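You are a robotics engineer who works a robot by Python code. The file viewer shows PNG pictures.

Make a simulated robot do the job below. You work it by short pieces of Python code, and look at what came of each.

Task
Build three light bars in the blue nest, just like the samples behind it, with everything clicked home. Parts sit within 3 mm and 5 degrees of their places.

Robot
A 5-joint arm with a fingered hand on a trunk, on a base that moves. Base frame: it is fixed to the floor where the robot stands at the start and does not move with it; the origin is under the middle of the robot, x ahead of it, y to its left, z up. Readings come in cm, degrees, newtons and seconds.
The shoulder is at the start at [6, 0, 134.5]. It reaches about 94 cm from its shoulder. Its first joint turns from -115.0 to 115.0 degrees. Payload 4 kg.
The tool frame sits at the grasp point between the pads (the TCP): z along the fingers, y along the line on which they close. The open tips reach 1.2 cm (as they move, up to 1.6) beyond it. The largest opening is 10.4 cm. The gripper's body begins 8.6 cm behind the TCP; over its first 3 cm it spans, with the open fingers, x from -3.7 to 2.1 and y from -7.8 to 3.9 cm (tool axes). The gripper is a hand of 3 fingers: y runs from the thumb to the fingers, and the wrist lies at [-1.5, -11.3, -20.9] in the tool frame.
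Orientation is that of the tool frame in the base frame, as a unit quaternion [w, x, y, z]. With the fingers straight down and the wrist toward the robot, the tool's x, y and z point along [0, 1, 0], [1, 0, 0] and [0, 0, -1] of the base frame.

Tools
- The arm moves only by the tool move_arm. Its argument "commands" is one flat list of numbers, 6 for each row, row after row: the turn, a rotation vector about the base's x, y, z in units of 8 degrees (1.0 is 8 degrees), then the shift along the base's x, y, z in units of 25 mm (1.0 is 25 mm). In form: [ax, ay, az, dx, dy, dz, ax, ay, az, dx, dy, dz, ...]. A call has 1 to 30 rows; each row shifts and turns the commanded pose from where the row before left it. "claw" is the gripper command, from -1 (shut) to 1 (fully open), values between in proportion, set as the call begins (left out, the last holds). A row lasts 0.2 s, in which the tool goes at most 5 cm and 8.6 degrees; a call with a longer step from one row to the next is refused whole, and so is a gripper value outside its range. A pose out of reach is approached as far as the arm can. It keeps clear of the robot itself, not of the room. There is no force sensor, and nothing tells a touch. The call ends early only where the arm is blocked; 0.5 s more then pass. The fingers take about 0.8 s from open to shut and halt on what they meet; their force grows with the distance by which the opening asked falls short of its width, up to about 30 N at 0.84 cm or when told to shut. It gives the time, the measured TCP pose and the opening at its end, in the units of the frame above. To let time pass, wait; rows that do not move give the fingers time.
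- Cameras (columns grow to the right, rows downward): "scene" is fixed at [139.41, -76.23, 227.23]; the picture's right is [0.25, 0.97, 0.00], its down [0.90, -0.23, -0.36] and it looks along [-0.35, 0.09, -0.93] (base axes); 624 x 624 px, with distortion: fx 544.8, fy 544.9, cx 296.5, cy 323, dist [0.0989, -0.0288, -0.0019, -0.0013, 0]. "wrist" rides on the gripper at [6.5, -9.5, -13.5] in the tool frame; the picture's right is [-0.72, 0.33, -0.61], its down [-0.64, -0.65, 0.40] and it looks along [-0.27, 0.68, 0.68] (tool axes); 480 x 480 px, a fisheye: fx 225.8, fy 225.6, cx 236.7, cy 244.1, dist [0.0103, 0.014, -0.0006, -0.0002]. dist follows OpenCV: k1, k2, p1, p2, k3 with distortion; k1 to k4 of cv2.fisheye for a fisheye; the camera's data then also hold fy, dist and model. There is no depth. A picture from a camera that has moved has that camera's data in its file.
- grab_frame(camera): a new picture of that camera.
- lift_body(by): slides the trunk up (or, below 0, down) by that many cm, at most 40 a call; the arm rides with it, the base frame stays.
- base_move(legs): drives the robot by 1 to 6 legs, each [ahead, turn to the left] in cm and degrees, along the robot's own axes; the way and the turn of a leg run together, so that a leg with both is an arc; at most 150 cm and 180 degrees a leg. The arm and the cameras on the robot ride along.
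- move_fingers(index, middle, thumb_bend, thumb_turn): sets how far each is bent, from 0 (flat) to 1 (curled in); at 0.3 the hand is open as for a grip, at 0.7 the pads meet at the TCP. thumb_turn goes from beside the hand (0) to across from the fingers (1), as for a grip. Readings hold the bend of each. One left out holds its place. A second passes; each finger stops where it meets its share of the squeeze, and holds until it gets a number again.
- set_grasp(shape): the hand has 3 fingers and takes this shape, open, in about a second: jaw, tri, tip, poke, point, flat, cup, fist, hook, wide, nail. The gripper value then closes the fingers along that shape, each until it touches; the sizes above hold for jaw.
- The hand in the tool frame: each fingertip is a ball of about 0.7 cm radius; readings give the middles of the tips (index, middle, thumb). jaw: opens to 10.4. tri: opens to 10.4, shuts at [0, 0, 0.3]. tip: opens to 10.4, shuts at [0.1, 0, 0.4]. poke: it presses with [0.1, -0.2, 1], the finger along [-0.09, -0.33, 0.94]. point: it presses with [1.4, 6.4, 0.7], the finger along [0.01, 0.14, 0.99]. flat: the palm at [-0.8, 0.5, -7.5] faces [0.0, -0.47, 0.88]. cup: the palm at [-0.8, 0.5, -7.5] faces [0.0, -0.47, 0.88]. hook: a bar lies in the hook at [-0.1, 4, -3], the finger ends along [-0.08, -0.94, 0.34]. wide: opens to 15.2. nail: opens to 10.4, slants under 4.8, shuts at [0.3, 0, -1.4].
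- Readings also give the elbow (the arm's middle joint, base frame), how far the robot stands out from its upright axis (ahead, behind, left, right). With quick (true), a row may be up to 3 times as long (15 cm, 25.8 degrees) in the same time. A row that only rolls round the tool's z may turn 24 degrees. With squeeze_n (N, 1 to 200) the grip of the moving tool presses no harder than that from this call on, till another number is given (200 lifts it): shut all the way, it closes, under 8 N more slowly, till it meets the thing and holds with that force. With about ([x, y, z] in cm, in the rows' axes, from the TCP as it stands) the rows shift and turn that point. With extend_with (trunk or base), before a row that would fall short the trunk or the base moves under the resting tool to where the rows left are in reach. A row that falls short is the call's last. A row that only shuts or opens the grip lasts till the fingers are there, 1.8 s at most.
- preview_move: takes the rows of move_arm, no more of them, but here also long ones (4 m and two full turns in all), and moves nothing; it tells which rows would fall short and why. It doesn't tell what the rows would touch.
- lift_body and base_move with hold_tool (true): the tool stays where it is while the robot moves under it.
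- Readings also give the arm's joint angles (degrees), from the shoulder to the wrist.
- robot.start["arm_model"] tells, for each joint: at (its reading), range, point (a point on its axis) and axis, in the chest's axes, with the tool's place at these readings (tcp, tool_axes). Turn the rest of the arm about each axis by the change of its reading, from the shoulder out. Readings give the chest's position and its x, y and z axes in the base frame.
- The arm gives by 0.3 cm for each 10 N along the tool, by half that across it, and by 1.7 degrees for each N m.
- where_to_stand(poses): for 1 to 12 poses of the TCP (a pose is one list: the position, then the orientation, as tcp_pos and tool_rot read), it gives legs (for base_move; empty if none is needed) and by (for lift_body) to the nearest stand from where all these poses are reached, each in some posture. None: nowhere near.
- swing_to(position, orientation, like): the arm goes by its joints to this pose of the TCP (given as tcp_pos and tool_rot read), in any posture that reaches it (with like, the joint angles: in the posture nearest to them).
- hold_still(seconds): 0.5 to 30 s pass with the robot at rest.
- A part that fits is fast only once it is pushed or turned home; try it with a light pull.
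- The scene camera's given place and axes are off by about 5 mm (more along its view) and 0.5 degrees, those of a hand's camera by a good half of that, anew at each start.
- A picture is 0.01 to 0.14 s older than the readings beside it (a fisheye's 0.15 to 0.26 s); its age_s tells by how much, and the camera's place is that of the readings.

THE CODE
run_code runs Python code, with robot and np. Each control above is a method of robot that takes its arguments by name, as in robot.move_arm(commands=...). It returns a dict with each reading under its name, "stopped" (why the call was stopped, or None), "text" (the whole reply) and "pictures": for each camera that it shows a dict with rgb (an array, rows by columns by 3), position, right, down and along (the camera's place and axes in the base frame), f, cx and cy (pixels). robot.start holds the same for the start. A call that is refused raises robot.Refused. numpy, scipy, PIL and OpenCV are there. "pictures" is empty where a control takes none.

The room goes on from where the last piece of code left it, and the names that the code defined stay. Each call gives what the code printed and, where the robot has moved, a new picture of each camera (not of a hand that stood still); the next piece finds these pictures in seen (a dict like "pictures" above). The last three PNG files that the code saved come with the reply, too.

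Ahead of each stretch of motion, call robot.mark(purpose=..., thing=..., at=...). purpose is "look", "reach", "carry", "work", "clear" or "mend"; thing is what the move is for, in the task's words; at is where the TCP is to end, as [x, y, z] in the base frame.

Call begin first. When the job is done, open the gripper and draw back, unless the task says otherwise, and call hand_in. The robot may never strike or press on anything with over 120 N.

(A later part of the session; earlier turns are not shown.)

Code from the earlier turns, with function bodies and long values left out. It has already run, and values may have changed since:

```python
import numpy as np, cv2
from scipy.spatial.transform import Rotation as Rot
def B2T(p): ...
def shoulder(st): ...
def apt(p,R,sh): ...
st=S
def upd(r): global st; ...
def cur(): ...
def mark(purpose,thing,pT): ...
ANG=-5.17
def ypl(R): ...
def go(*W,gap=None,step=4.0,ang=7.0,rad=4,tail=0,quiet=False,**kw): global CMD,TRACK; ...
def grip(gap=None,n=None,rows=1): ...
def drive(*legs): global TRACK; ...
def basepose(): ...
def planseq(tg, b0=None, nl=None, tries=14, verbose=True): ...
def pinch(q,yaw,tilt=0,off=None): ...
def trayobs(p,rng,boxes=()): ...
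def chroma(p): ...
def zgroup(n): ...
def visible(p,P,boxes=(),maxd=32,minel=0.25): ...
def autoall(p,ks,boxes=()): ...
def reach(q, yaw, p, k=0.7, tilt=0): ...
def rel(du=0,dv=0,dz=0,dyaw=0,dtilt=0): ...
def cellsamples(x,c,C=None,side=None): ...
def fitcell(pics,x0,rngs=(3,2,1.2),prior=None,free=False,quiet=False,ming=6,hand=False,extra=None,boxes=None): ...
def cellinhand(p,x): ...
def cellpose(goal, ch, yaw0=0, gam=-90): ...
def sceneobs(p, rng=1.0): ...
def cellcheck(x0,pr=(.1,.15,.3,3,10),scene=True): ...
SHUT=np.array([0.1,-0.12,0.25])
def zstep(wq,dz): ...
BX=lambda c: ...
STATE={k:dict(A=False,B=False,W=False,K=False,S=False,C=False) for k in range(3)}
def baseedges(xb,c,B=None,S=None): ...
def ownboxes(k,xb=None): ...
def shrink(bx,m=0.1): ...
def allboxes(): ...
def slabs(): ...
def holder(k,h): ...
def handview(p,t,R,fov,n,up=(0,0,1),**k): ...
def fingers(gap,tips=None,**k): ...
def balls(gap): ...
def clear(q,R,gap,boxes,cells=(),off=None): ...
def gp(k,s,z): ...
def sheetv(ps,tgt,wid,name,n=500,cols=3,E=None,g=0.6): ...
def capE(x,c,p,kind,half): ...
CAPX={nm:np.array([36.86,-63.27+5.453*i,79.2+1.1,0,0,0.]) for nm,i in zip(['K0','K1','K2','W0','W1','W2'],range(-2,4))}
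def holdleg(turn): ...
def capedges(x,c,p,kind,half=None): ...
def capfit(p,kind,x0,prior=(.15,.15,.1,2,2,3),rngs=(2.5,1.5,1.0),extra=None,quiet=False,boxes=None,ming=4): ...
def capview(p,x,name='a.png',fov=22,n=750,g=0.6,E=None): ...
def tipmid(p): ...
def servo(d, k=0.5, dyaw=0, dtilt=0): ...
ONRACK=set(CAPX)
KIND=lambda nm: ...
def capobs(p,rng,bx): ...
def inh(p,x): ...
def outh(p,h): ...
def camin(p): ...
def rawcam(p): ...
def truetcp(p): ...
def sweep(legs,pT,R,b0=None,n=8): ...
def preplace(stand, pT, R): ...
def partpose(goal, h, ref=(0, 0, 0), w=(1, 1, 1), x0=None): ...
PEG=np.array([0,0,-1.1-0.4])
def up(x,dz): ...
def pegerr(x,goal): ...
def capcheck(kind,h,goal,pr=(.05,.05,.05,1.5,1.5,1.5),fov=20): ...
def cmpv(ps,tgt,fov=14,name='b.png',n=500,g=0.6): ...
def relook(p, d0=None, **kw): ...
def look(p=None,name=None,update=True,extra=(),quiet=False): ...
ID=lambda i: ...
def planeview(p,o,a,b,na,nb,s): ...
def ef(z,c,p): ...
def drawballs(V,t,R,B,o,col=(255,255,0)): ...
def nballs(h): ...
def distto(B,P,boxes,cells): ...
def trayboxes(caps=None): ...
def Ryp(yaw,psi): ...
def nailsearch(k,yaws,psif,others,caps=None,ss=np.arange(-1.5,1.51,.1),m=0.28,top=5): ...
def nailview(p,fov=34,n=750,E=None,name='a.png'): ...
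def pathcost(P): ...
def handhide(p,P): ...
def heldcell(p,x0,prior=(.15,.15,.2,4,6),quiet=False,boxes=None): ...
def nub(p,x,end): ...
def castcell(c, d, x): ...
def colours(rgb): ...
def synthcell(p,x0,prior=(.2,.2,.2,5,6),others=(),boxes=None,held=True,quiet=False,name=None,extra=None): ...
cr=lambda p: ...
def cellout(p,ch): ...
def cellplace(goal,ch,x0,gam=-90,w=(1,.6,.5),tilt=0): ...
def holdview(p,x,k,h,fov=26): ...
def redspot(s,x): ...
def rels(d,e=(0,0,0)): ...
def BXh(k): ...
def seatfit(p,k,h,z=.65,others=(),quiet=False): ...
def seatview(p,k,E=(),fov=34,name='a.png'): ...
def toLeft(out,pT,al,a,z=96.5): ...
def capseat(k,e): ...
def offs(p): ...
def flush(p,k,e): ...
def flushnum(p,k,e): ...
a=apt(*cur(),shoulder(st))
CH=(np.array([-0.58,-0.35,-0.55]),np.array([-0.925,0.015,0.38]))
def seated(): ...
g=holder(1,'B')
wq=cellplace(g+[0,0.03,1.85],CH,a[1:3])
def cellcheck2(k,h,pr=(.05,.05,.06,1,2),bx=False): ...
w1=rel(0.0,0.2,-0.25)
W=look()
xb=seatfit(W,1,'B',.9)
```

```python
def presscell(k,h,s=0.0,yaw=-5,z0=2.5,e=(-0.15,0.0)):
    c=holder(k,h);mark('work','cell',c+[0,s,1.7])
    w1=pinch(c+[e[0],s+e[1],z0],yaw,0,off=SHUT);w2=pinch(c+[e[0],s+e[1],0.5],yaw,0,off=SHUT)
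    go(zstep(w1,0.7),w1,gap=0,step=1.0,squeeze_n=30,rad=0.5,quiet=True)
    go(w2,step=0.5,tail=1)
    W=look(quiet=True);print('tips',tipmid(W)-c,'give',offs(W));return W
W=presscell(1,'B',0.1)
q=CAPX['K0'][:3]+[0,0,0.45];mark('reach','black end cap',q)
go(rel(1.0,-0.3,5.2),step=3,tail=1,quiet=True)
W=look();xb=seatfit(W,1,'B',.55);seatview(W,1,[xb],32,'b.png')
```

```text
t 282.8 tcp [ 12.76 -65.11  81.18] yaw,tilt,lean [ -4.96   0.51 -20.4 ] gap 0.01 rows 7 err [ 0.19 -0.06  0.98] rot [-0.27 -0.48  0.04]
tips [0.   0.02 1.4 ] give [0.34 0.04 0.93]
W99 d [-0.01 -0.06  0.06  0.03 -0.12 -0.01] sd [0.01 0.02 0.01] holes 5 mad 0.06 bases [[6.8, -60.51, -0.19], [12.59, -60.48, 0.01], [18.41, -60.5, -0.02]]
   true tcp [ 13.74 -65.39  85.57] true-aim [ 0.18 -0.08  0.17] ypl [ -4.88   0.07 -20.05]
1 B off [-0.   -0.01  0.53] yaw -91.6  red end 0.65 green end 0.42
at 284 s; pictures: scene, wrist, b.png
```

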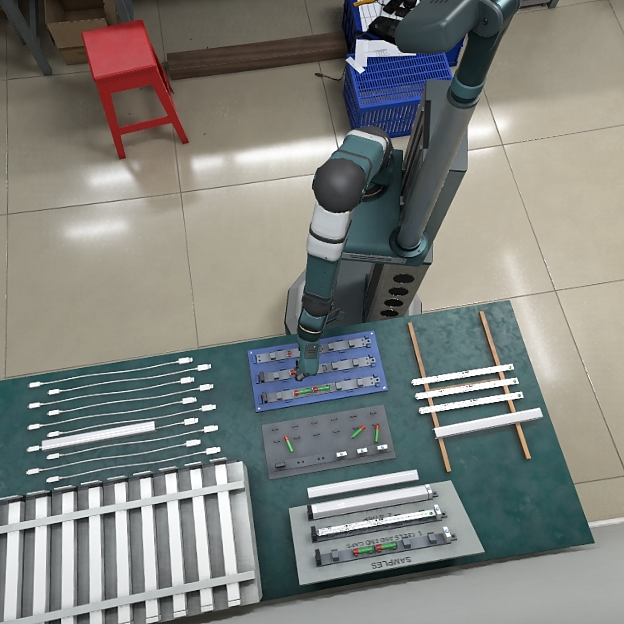

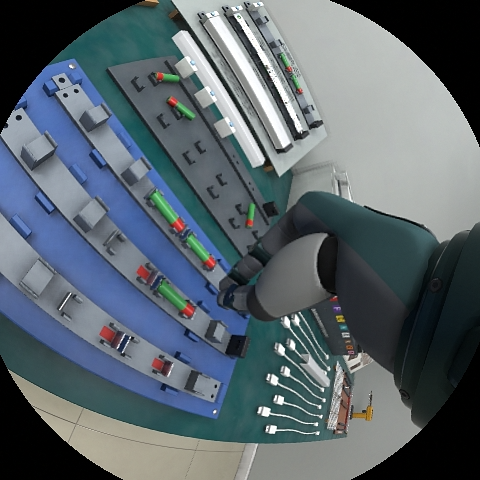

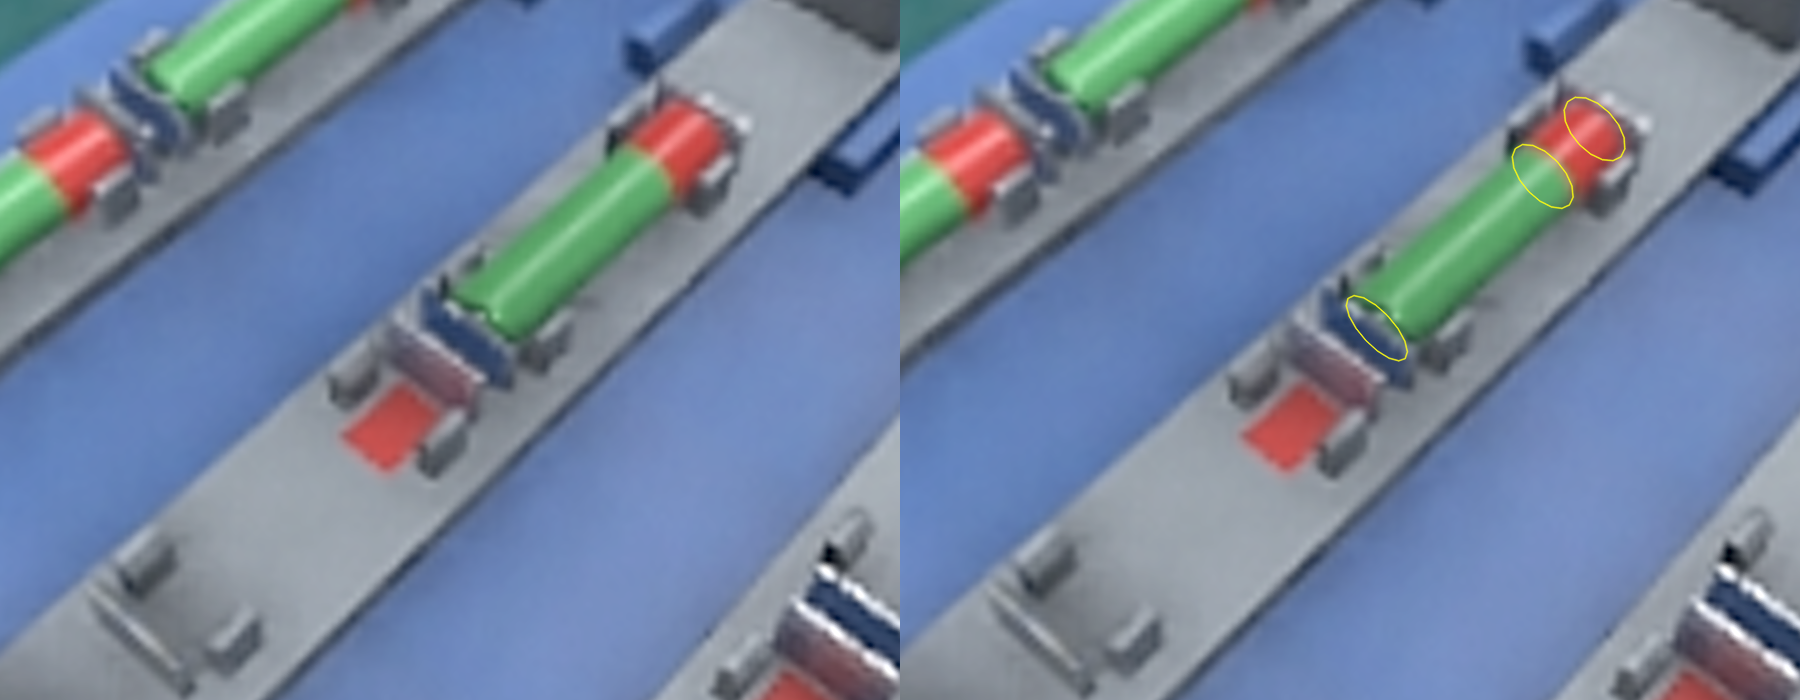

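```python
def capapproach(nm,via,dz=0.45,e=(0.2,0.1,0.1)):
    q=CAPX[nm][:3]+[0,0,dz];wq=pinch(q+[-0.1,0,0.9]-e,0,5)
    go(via+[wq[3],wq[4]],zstep(wq,2.6),wq,gap=2.6,tail=2,rad=3,squeeze_n=30)
    W=look();x=capfit(W,KIND(nm),CAPX[nm],prior=(.05,.05,.03,2,2,3));capview(W,x);d=np.r_[x[:2]+[-0.07,0.15],CAPX[nm][2]+dz+0.25]-truetcp(W)[0];print('to go',d,st['fingertips']);return W,d
W,d=capapproach('K0',[28,-72,85.8])
```

```text
t 286.5 tcp [ 36.66 -74.07  81.83] yaw,tilt,lean [ -0.04   5.1  -24.14] gap 2.67 rows 10 err [ 0.06  0.06 -0.04] rot [ 0.18 -0.1  -0.03]
W100 d [ 0.14 -0.08 -0.05  0.03 -0.04 -0.01] sd [0.01 0.01 0.02] holes 0 mad 0.06 bases [[6.8, -60.5, -0.16], [12.59, -60.48, 0.01], [18.41, -60.51, -0.02]]
   true tcp [ 36.79 -74.    81.95] true-aim [0.19 0.13 0.08] ypl [ -0.01   5.12 -24.19]
cap [ 36.85 -74.16  80.28   0.26  -0.41  -0.47] sd [0.02 0.02 0.02 0.9  0.68 1.  ] n 55 mad 0.10
to go [-0.01 -0.01 -0.95] [[0.01, 1.98, 0.45], [-0.85, -0.52, -4.68], [0.03, -2.2, 0.33]]
at 286 s; pictures: scene, wrist, a.png
```

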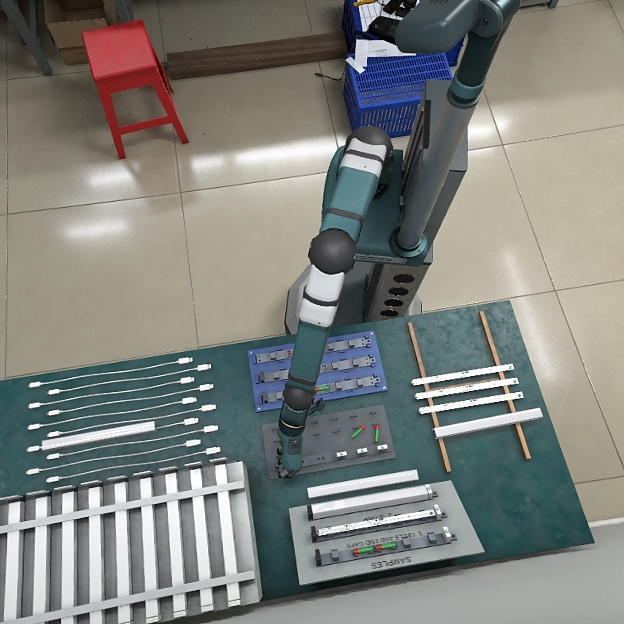

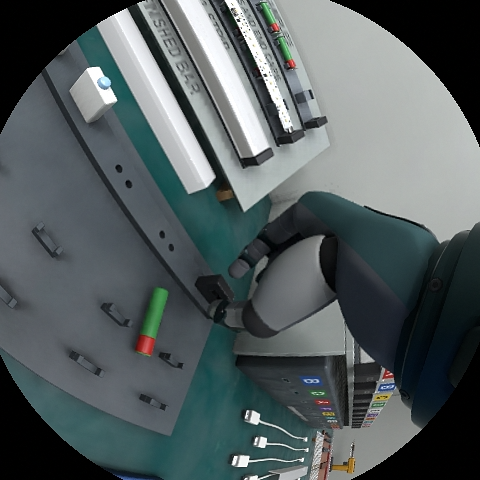

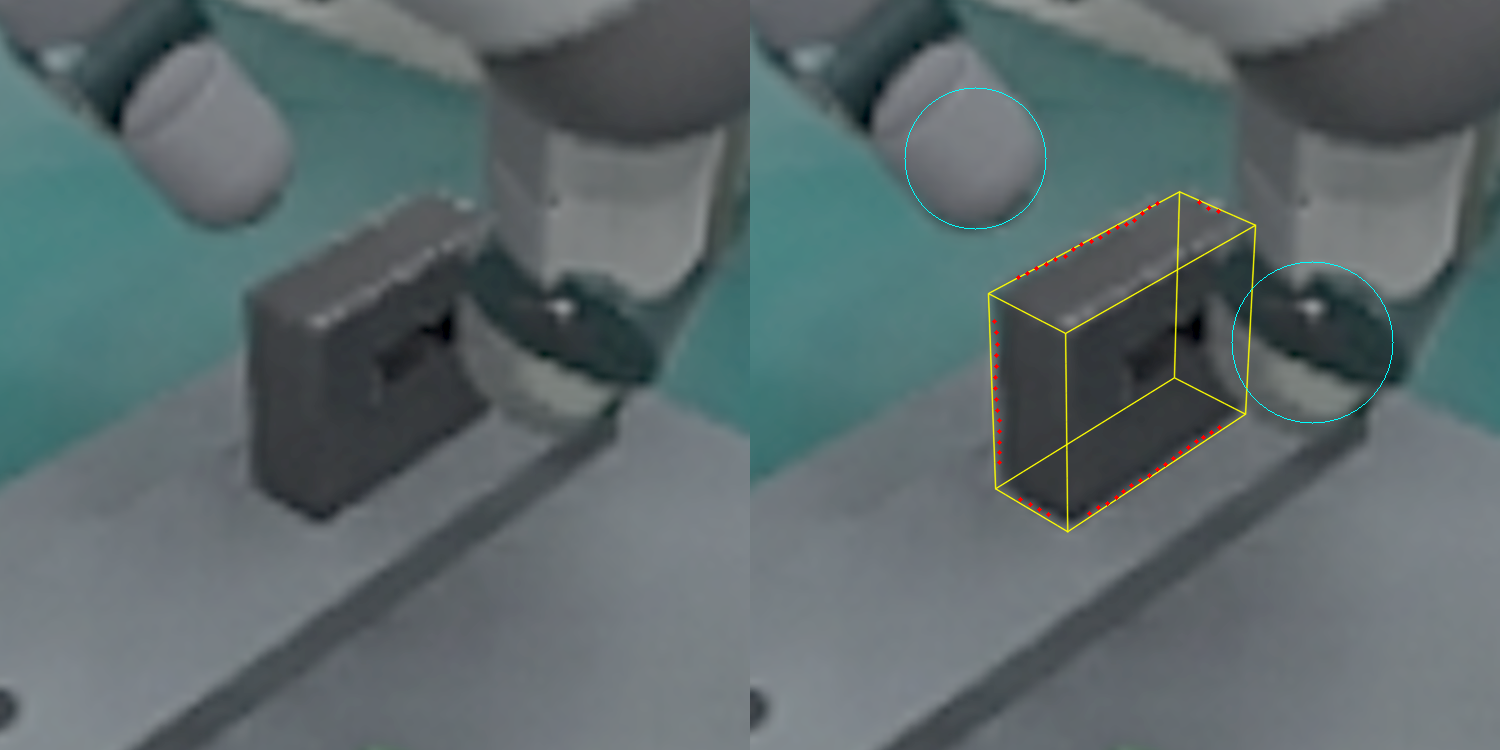

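```python
def capgrab(nm,d,n=25):
    go(rel(*d),tail=1)
    grip(n=n,rows=2)
    W=look();x=capfit(W,KIND(nm),CAPX[nm],prior=(.05,.04,.06,1.5,3,2.5),rngs=(3,2,1.5,1));H=inh(W,x);capview(W,x,fov=16);print('tips',tipmid(W)-x[:3],'in hand',H[0]);return W,x,H
W,x,H0=capgrab('K0',d+[-0.02,0,0.04])
for s in(0,-.3,-.5,-.7,-.9): nailsearch(2,range(86,106,3),lambda y:y-60,[5,6],caps=['W0','W1','W2'],ss=[s],top=3)
for s in(0,-.3,-.5,-.7,-.9): nailsearch(6,range(60,96,4),lambda y:y-58,[5],caps=['W0','W1','W2'],ss=[s],top=3)
for s in(-.7,-.9,-1.1,-1.3): nailsearch(5,range(20,70,4),lambda y:max(0,y-50),[],caps=[],ss=[s],top=3)
```

```text
t 287.2 tcp [ 36.5  -74.02  80.72] yaw,tilt,lean [ -0.04   5.1  -24.14] gap 2.67 rows 2 err [-0.07  0.13 -0.24] rot [ 0.2  -0.1  -0.03]
t 289.1 tcp [ 36.52 -74.01  80.7 ] [ -0.04   5.1  -24.14] gap 0.56 bend [0.7, 0.97, 0.66, 1.0] tips [[0.18, 0.77, 0.32], [-0.9, -0.34, -5.33], [-0.14, -1.12, 0.24]]
W101 d [ 0.09  0.03  0.03 -0.03 -0.03  0.06] sd [0.02 0.02 0.02] holes 0 mad 0.10 bases [[6.8, -60.5, -0.16], [12.59, -60.48, 0.01], [18.41, -60.51, -0.02]]
   true tcp [ 36.82 -73.99  80.84] true-aim [ 0.26  0.16 -0.13] ypl [ -0.09   5.1  -24.18]
cap [ 36.85 -74.18  80.29  -1.66   0.36   2.68] sd [0.03 0.03 0.03 0.98 0.88 1.2 ] n 45 mad 0.14
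tips [-0.18  0.09  0.27] in hand [ 0.06 -0.02  0.58]
2 [[-0.17, 92.0, 0.0, 1.53], [-0.18, 89.0, 0.0, 1.55], [-0.32, 86.0, 0.0, 1.58]]
2 [[0.09, 92.0, -0.3, 1.53], [0.06, 89.0, -0.3, 1.55], [-0.05, 86.0, -0.3, 1.58]]
2 [[0.27, 92.0, -0.5, 1.53], [0.23, 89.0, -0.5, 1.55], [0.11, 86.0, -0.5, 1.58]]
2 [[0.46, 92.0, -0.7, 1.53], [0.4, 89.0, -0.7, 1.55], [0.28, 86.0, -0.7, 1.58]]
2 [[0.65, 92.0, -0.9, 1.53], [0.59, 89.0, -0.9, 1.55], [0.46, 86.0, -0.9, 1.58]]
6 [[0.22, 92.0, 0.0, 1.6], [0.08, 88.0, 0.0, 1.56], [-0.07, 84.0, 0.0, 1.54]]
6 [[0.37, 92.0, -0.3, 1.6], [0.26, 88.0, -0.3, 1.56], [0.11, 84.0, -0.3, 1.54]]
6 [[0.48, 92.0, -0.5, 1.6], [0.39, 88.0, -0.5, 1.56], [0.23, 84.0, -0.5, 1.54]]
6 [[0.59, 92.0, -0.7, 1.6], [0.5, 88.0, -0.7, 1.56], [0.35, 84.0, -0.7, 1.54]]
6 [[0.71, 92.0, -0.9, 1.6], [0.61, 88.0, -0.9, 1.56], [0.47, 84.0, -0.9, 1.54]]
5 [[0.02, 60.0, -0.7, 1.71], [-0.06, 56.0, -0.7, 1.65], [-0.13, 64.0, -0.7, 1.79]]
5 [[0.13, 56.0, -0.9, 1.65], [0.05, 52.0, -0.9, 1.61], [-0.04, 48.0, -0.9, 1.57]]
5 [[0.21, 52.0, -1.1, 1.61], [0.15, 48.0, -1.1, 1.57], [0.07, 44.0, -1.1, 1.54]]
5 [[0.27, 48.0, -1.3, 1.57], [0.26, 44.0, -1.3, 1.54], [0.17, 40.0, -1.3, 1.52]]
at 289 s; pictures: scene, wrist, a.png
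```

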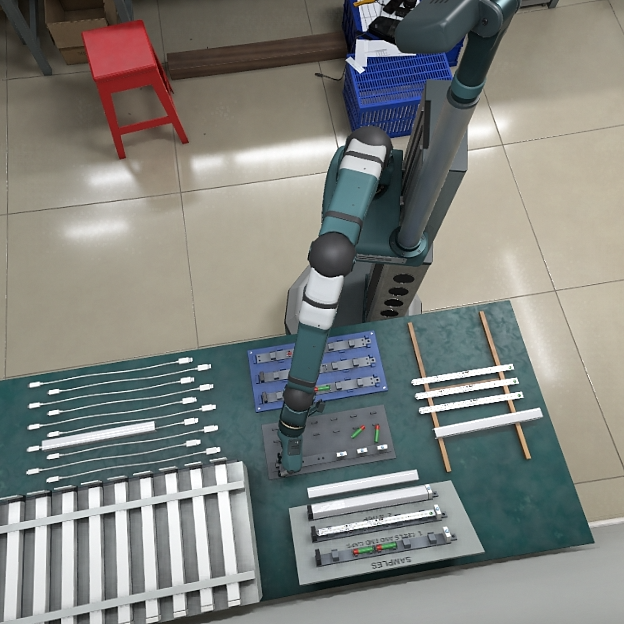

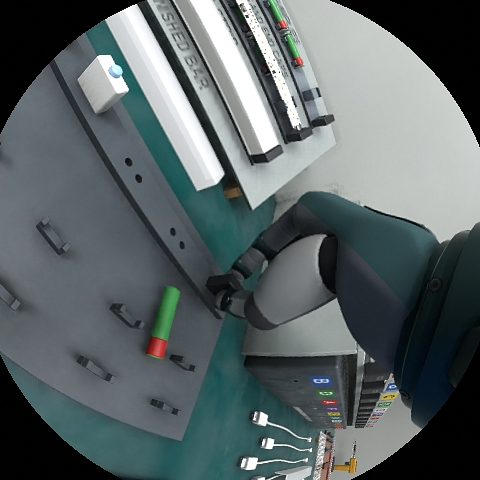

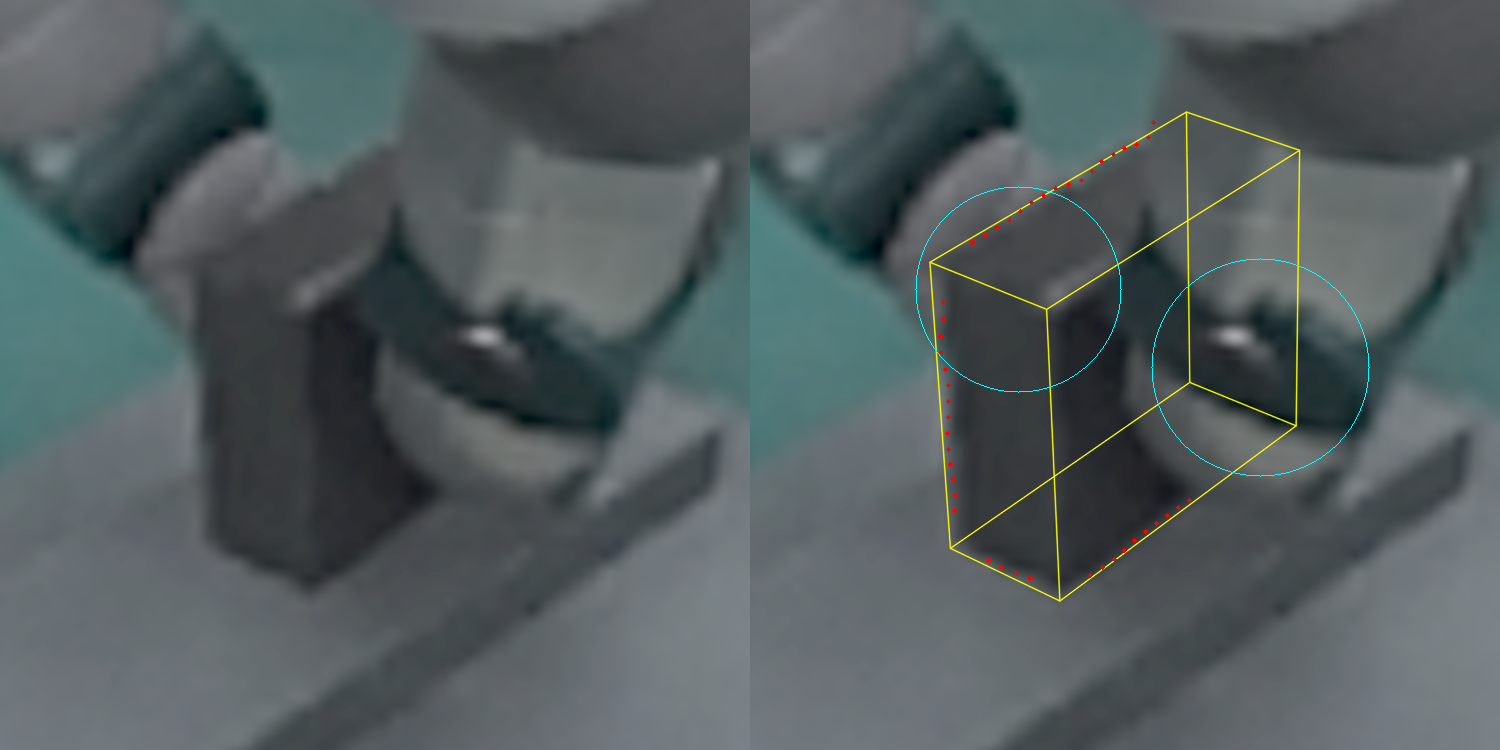

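```python
ONRACK.discard('K0')
a=apt(*cur(),shoulder(st));psi=ypl(cur()[1])[0]-(a[0]-ANG);print(a,psi)
c2=gp(2,-0.75,78.1)+[0.85,0,0]
for nl,yp in (([2,1],(89,30)),([2,0],(89,34))):
    o=planseq([([6.6,-75.5,81.3],87.7,psi),(c2,*yp)],nl=nl,tries=8)
    if nl[1]: out=o
q,S_=toLeft(out,np.array([6.7,-75.5]),87.7-psi,a,87)
```

```text
[-31.55  47.74  33.49   0.11] 26.33565132007652
cost 157.5
  legs [[74.1, 12.6], [21.7, 58.2]] stand [ -29.21 -127.28  -35.08] al 61 off 0.05 s 50.3 q 96 pen 0.01
  legs [[16.9, 21.6]] stand [ -13.89 -134.19  -13.51] al 59 off -0.96 s 63.0 q 73 pen 5.51
cost 673.9
  legs [[75.5, 20.9], [20.6, 53.2]] stand [ -22.59 -127.33  -31.67] al 61 off 5.92 s 46.8 q 93 pen 0.02
  legs [] stand [ -22.59 -127.33  -31.67] al 55 off -5.90 s 63.3 q 87 pen 1.60
[ 34.69 -52.48  87.  ] max u 34.8 [2.83 8.72 2.75]
at 289 s; pictures: none, as the robot has not moved
```

```python
out=planseq([([6.6,-75.5,81.3],87.7,psi),(c2,88,30,(33,63.5))],nl=[2,1],tries=10)
q,S_=toLeft(out,np.array([6.7,-75.5]),87.7-psi,a,87);assert S_[:,2:].min()>2
mark('carry','black end cap',capseat(0,'K')[:3]+[0,0,.7])
w0=rel()
go(zstep(w0,1.1),step=0.7,quiet=True)
go(zstep(w0,5.5),[q[0],q[1],87,a[1],a[2]],step=4.5,rad=4)
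drive(*out[0][0]);print(basepose())
W=look();x1=outh(W,H0);x=capfit(W,'black',x1,prior=(.08,.08,.08,2.5,2.5,2.5));H1=inh(W,x);print(H1[0]-H0[0],x-x1);capview(W,x,fov=16)
```

```text
cost 132.8
  legs [[73.7, 13.0], [21.4, 58.6]] stand [ -28.85 -126.6   -34.25] al 61 off 0.05 s 49.4 q 96 pen 0.01
  legs [[15.7, 13.6]] stand [ -14.93 -133.83  -20.63] al 58 off -0.51 s 64.0 q 79 pen 1.40
[ 33.68 -53.23  87.  ] max u 33.8 [3.36 9.72 2.75]
t 292.1 tcp [ 33.86 -53.47  87.2 ] yaw,tilt,lean [ 16.07   5.06 -24.36] gap 0.57 rows 7 err [ 0.18 -0.23  0.2 ] rot [-0.15 -0.04 -0.01]
t 298.7 tcpT [  5.69 -72.72  87.47] al,th,ph,off [63.55 47.66 33.57 -0.13] gap 0.56 shT [ -22.82 -128.33  118.53] head -32.03 q [-95.3, 51.9, 0.0, 102.8, 0.0, -22.5, -33.7]
[ -27.95 -125.07  -32.03]
W102 d [-0.1  -0.06  0.01  0.01  0.08 -0.01] sd [0.02 0.01 0.03] holes 2 mad 0.10 bases [[6.82, -60.49, -0.17], [12.59, -60.51, -0.01], [18.41, -60.52, -0.01]]
   true tcp [  5.71 -72.77  87.34] true-aim [-0.03  0.02  0.04] ypl [ 89.72   5.   -24.3 ]
cap [  5.86 -72.69  86.8   -1.26  -3.27  94.38] sd [0.04 0.05 0.04 0.93 1.54 1.25] n 40 mad 0.11
[ 0.04  0.06 -0.02] [-0.04  0.06  0.01  0.51 -2.24  1.91]
at 299 s; pictures: scene, wrist, a.png
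```

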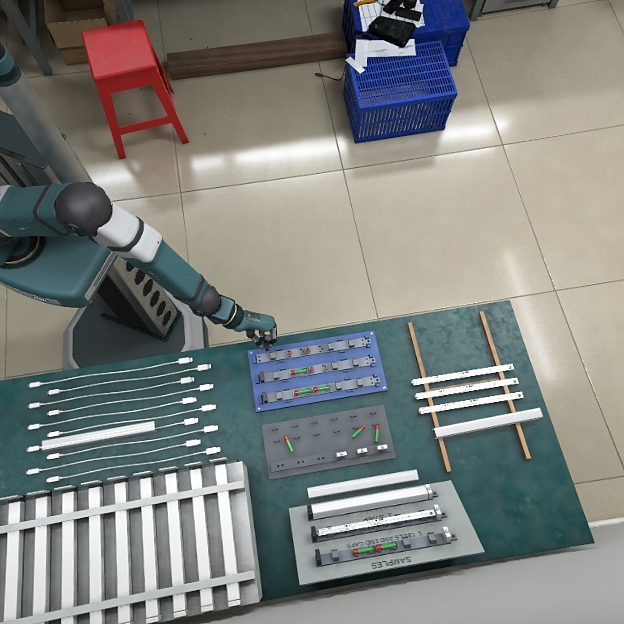

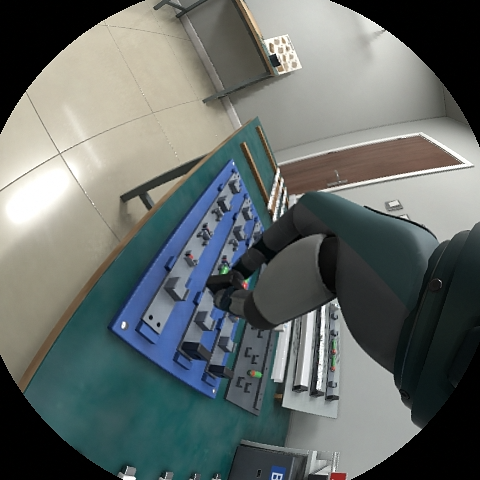

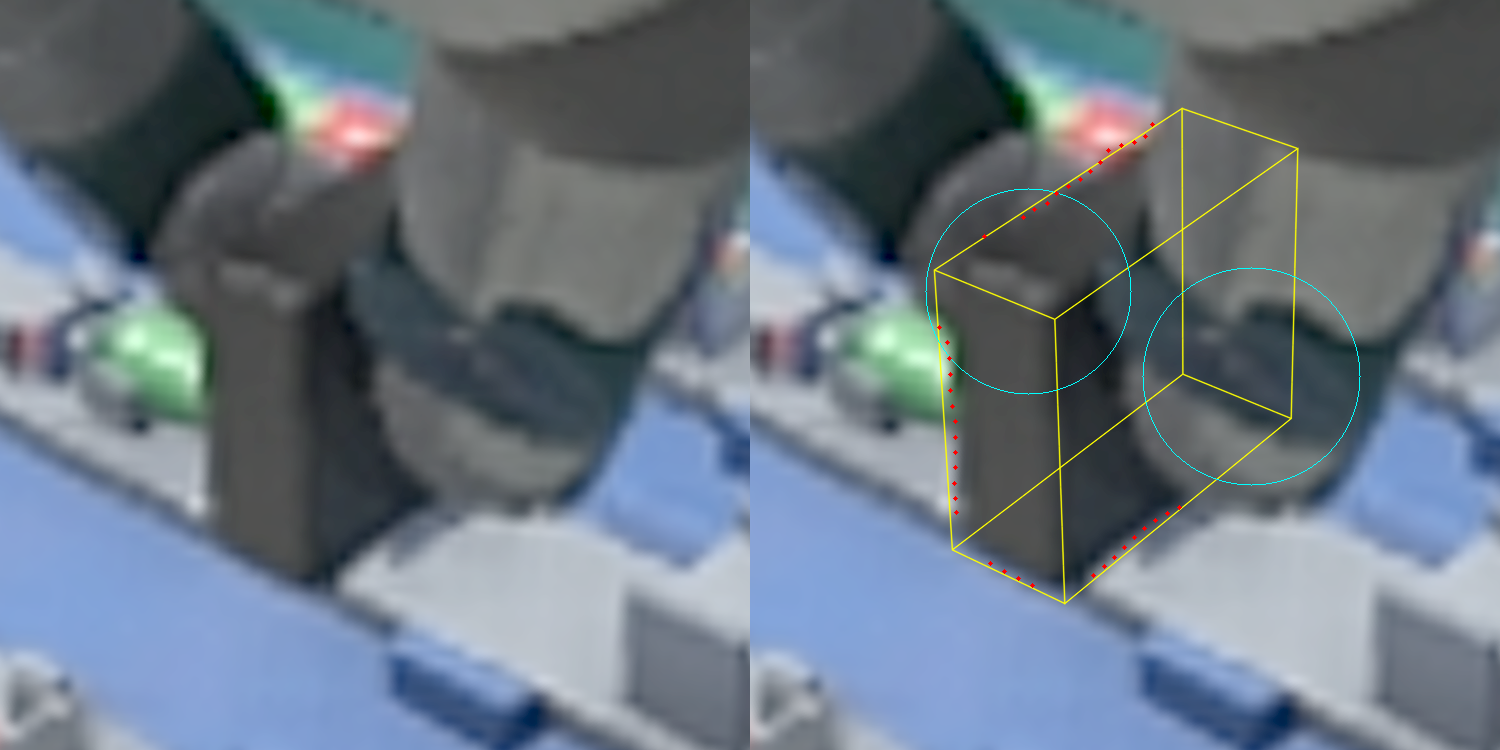

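```python
def hmean(A,B,w=0.5): return ((1-w)*A[0]+w*B[0],Rot.from_matrix([A[1],B[1]]).mean(weights=[1-w,w]).as_matrix())
H1=(H1[0],hmean(H0,H1)[1])
goal=capseat(0,'K');wq=partpose(up(goal,0.85),H1,PEG);print(partpose.err);wq[:3]=list(np.array(wq[:3])-[0,-0.03,0.08])
go(zstep(wq,2),wq,tail=2,step=2.5,rad=1.5)
STATE[0]['K']=True
W,x,e=capcheck('black',H1,lambda:capseat(0,'K'))
```

```text
[-0.03 -0.06 -0.07]
t 300.0 tcp [  6.62 -75.63  81.79] yaw,tilt,lean [ 85.8    4.77 -22.21] gap 0.56 rows 6 err [-0.02 -0.13 -0.12] rot [ 0.27 -0.17 -0.08]
W103 d [-0.16 -0.05 -0.02  0.07  0.16 -0.02] sd [0.02 0.01 0.02] holes 0 mad 0.12 bases [[6.81, -60.5, -0.22], [12.58, -60.54, -0.01], [18.41, -60.51, -0.03]]
   true tcp [  6.65 -75.56  81.82] true-aim [ 0.01 -0.05 -0.09] ypl [ 85.78   4.8  -22.13]
cap [  6.79 -75.49  81.27   0.62  -0.88  89.34] sd [0.03 0.03 0.03 0.81 1.12 1.05] n 40 mad 0.15
peg err [0.04 0.   0.28] rot [ 0.96 -0.16 -0.47] moved in hand [-0.01 -0.01  0.01] gap 0.56
at 300 s; pictures: scene, wrist, a.png
```

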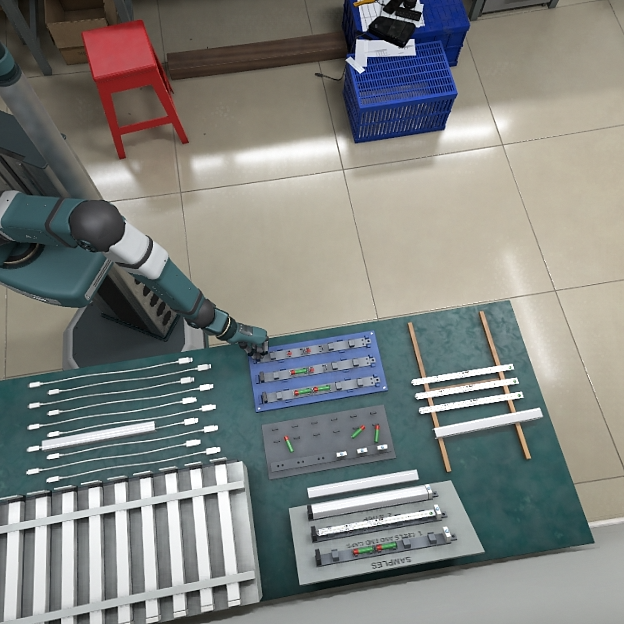

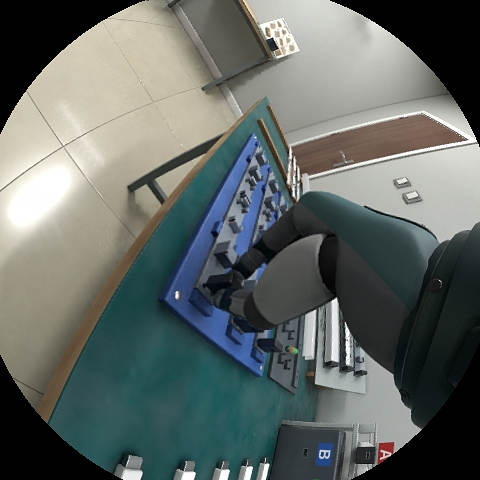

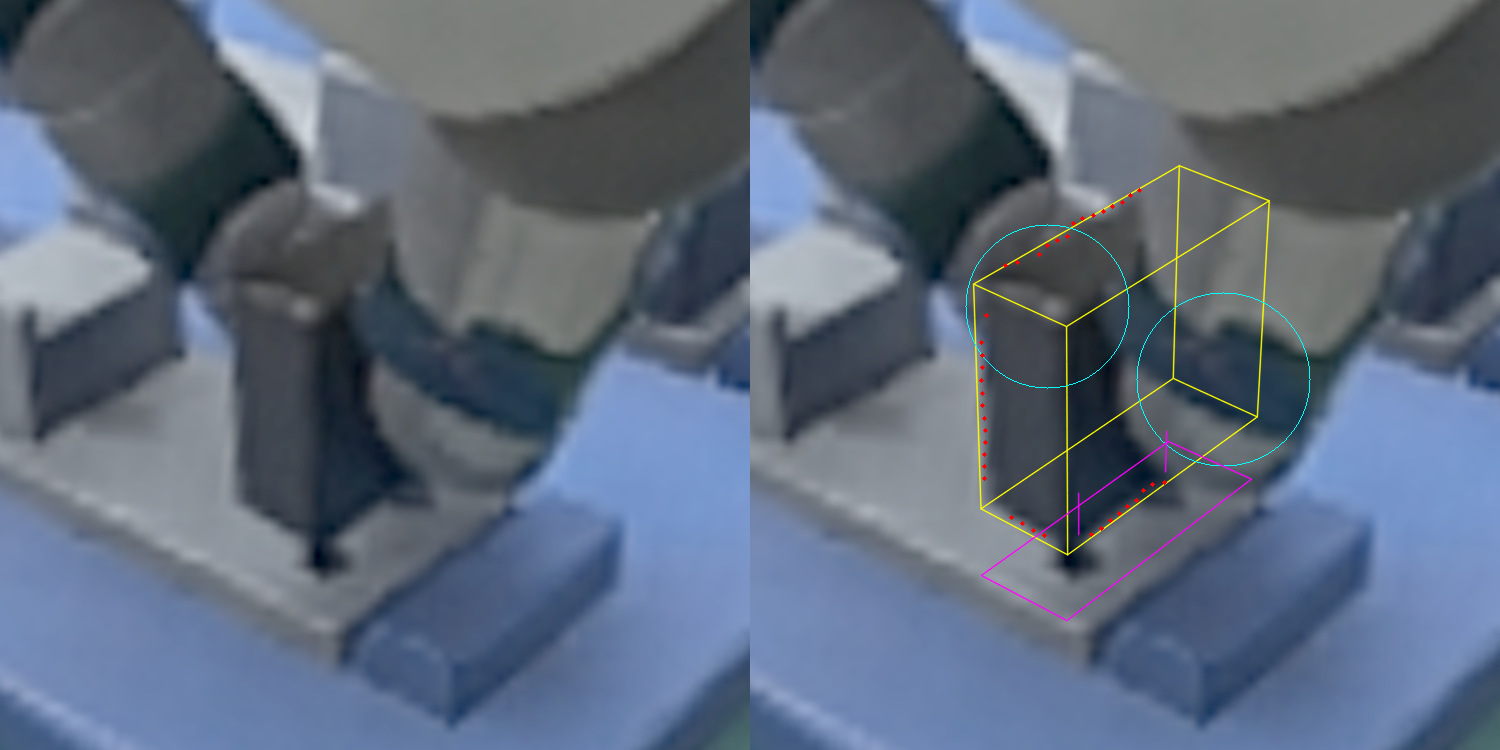

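```python
go(rel(-0.02,0.0,-0.66),step=0.35,tail=2)
W,x,e=capcheck('black',H1,lambda:capseat(0,'K'));Wa=W;flushnum(W,0,'K');
```

```text
t 301.1 tcp [  6.77 -75.42  81.46] yaw,tilt,lean [ 85.8    4.77 -22.21] gap 0.57 rows 5 err [0.15 0.09 0.21] rot [ 0.28 -0.14 -0.08]
W104 d [-0.11 -0.15  0.08  0.07  0.05 -0.08] sd [0.02 0.01 0.02] holes 0 mad 0.12 bases [[6.84, -60.5, -0.1], [12.58, -60.54, -0.02], [18.42, -60.51, -0.03]]
   true tcp [  6.72 -75.5   81.39] true-aim [0.09 0.01 0.16] ypl [ 85.83   4.89 -22.22]
cap [  6.88 -75.41  80.87  -0.43  -1.34  89.36] sd [0.03 0.03 0.03 0.82 1.05 1.04] n 41 mad 0.12
peg err [ 0.12  0.07 -0.12] rot [ 0.58 -1.13 -0.49] moved in hand [-0.04  0.01 -0.01] gap 0.57
W104 cap bottom 79.89 top 81.92 base bottom 79.03  diff 0.86 2.89
at 301 s; pictures: scene, wrist, a.png
```

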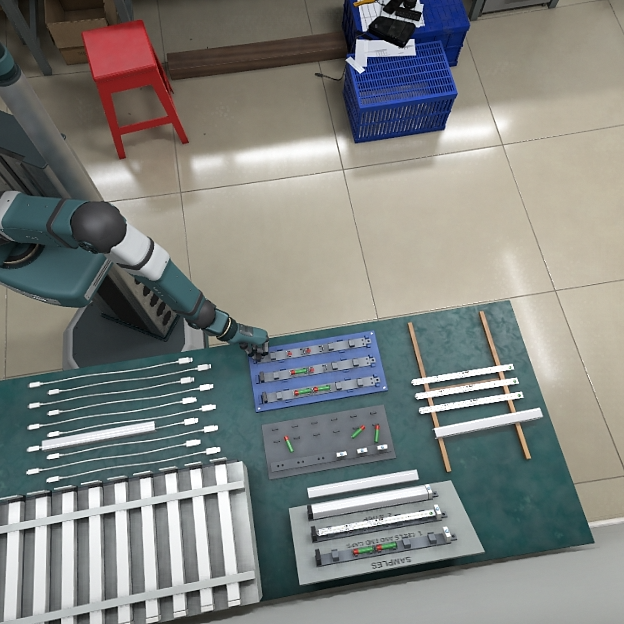

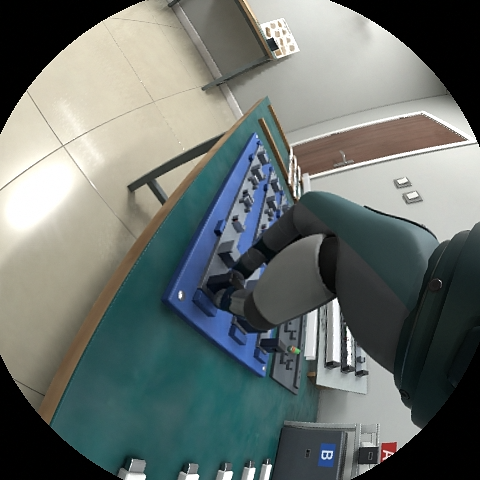

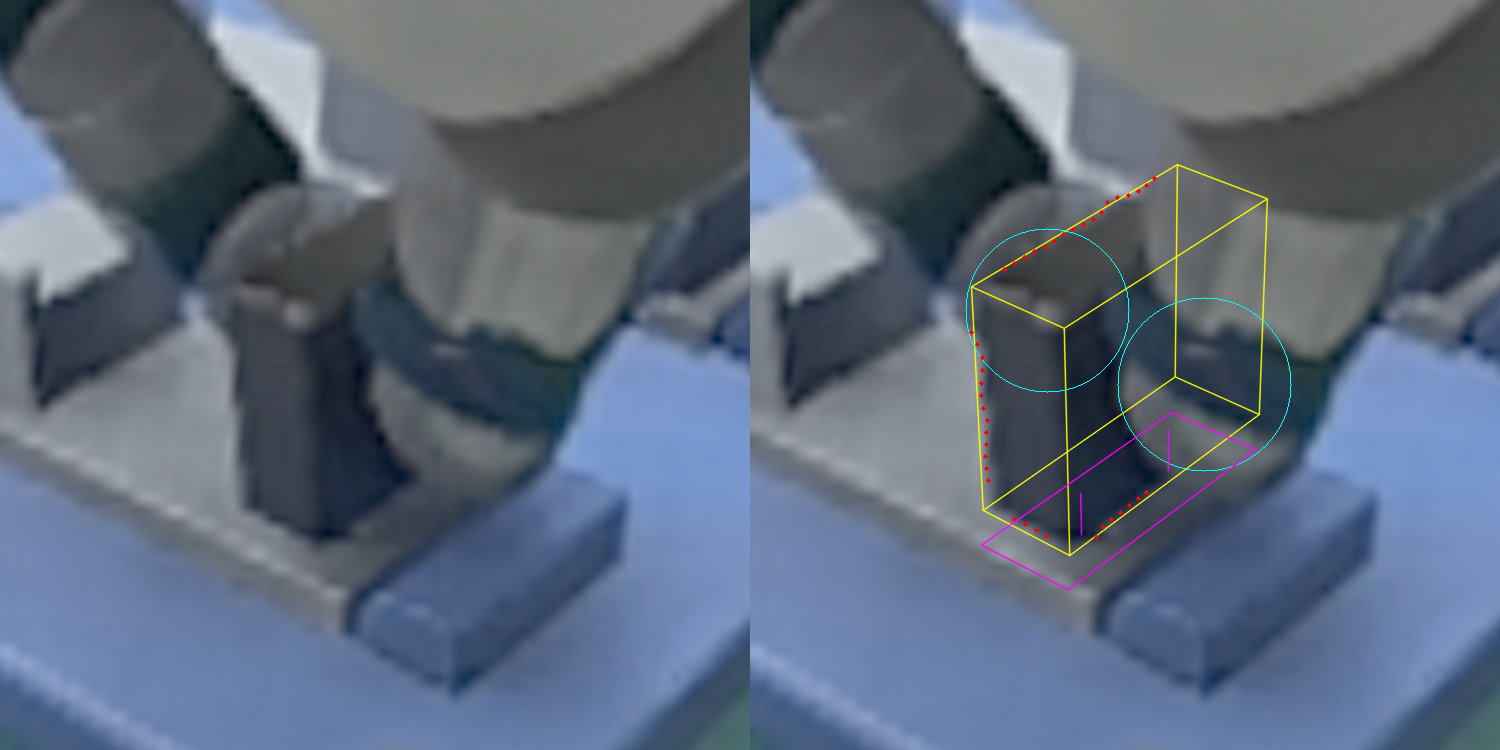

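```python
go(rel(-0.1,-0.06,-0.25),tail=2)
W,x,e=capcheck('black',H1,lambda:capseat(0,'K'));Wa=W;flushnum(W,0,'K');
```

```text
t 301.9 tcp [  6.64 -75.43  81.04] yaw,tilt,lean [ 85.81   4.78 -22.32] gap 0.56 rows 3 err [0.12 0.14 0.06] rot [ 0.27 -0.29 -0.08]
W105 d [ 0.1  -0.08  0.05 -0.03  0.03 -0.07] sd [0.02 0.01 0.02] holes 0 mad 0.14 bases [[6.82, -60.57, -0.26], [12.58, -60.56, -0.03], [18.41, -60.51, -0.03]]
   true tcp [  6.7  -75.48  81.  ] true-aim [0.16 0.08 0.02] ypl [ 85.83   4.78 -22.12]
cap [  6.86 -75.41  80.49   1.    -0.1   88.85] sd [0.03 0.03 0.03 0.82 1.29 1.16] n 35 mad 0.11
peg err [ 0.08  0.12 -0.5 ] rot [ 0.71  0.58 -0.95] moved in hand [-0.05  0.01 -0.02] gap 0.56
W105 cap bottom 79.49 top 81.58 base bottom 78.94  diff 0.55 2.64
at 302 s; pictures: scene, wrist, a.png
```

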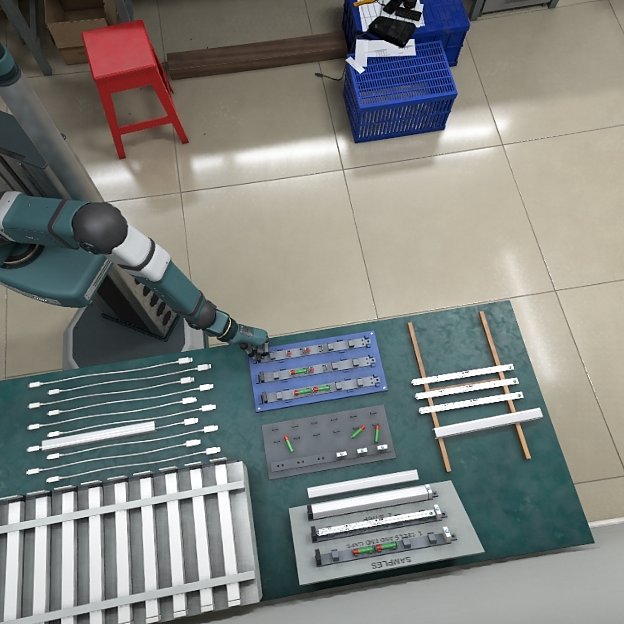

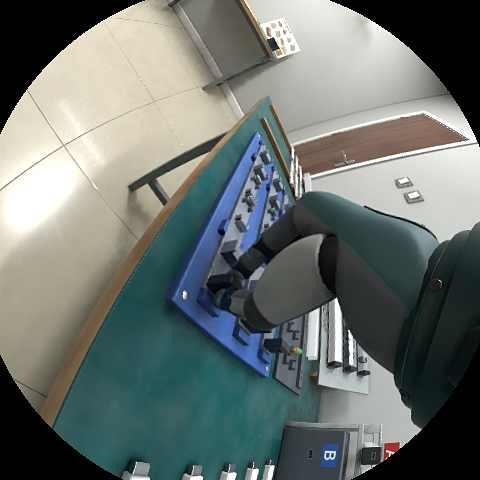

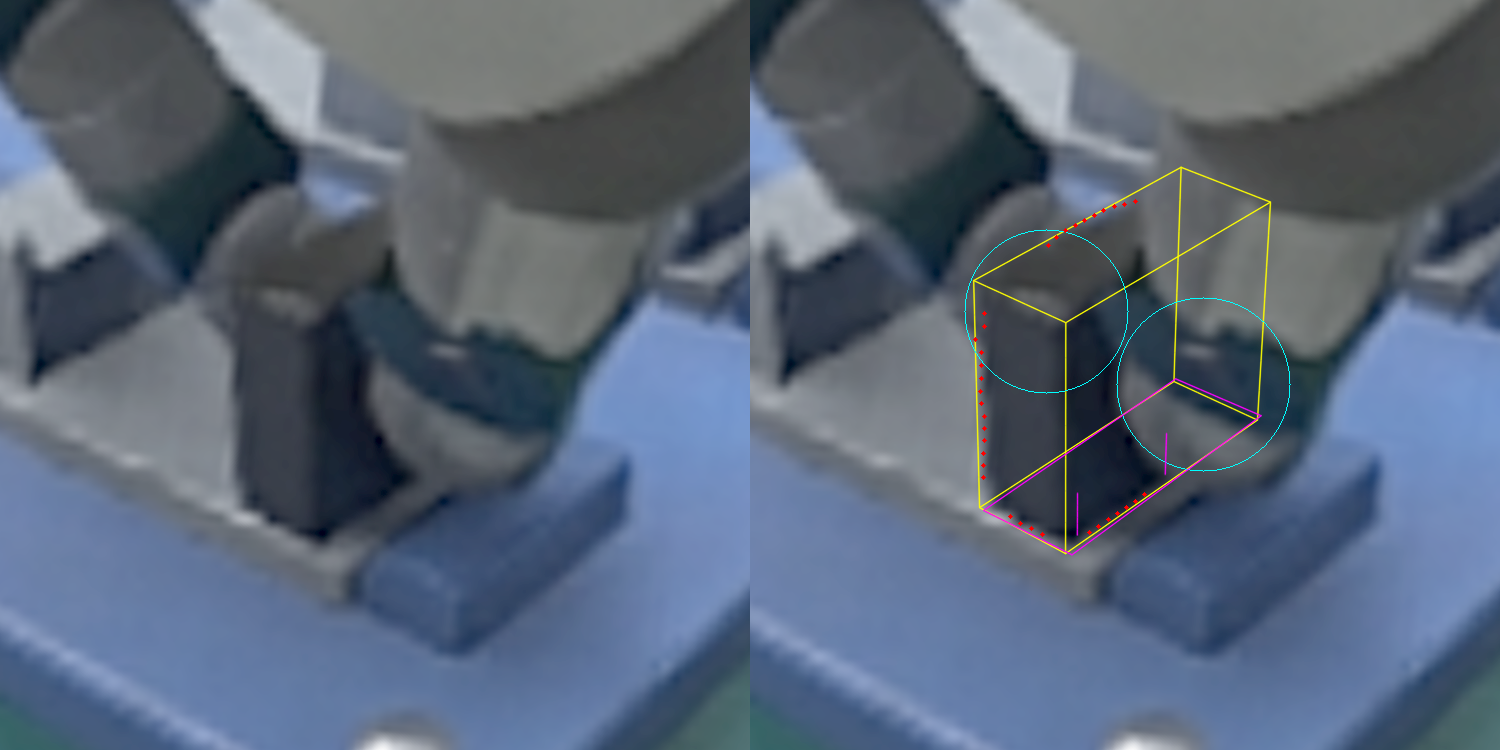

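```python
mark('work','black end cap',B2T(cur()[0])-[0,0,0.2])
go(rel(0,0,-1.25),step=0.5,tail=1)
Wb=look(update=False);flushnum(Wb,0,'K')
go(rel(0.03,0.03,1.62),step=0.6,tail=2)
Wc=look(update=False);flushnum(Wc,0,'K')
cmpv([Wa,Wb,Wc],capseat(0,'K')[:3]-[0.6,0,0.5],fov=16,name='a.png')
```

```text
t 303.2 tcp [  6.59 -75.44  80.94] yaw,tilt,lean [ 85.93   5.35 -22.39] gap 0.53 rows 5 err [0.05 0.12 1.21] rot [ 0.83 -0.42  0.02]
W106 d [-0.   -0.08 -0.06  0.01  0.02 -0.06] sd [0.02 0.02 0.02] holes 0 mad 0.12 bases [[6.81, -60.59, -0.28], [12.57, -60.59, -0.03], [18.41, -60.51, -0.01]]
   true tcp [  6.65 -75.51  80.86] true-aim [0.12 0.06 1.14] ypl [ 85.8    5.24 -22.35]
W106 cap bottom 79.46 top 81.63 base bottom 78.93  diff 0.53 2.70
t 304.5 tcp [  6.68 -75.46  81.35] yaw,tilt,lean [ 85.83   4.88 -22.18] gap 0.49 rows 6 err [0.11 0.08 0.01] rot [ 0.39 -0.07 -0.04]
W107 d [ 0.    0.01 -0.08  0.08 -0.02 -0.08] sd [0.02 0.01 0.02] holes 0 mad 0.13 bases [[6.91, -60.48, 0.05], [12.58, -60.61, -0.04], [18.41, -60.51, -0.02]]
   true tcp [  6.73 -75.48  81.3 ] true-aim [ 0.16  0.06 -0.05] ypl [ 85.73   4.88 -22.26]
W107 cap bottom 79.79 top 81.89 base bottom 79.23  diff 0.56 2.66
at 305 s; pictures: scene, wrist, a.png
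```

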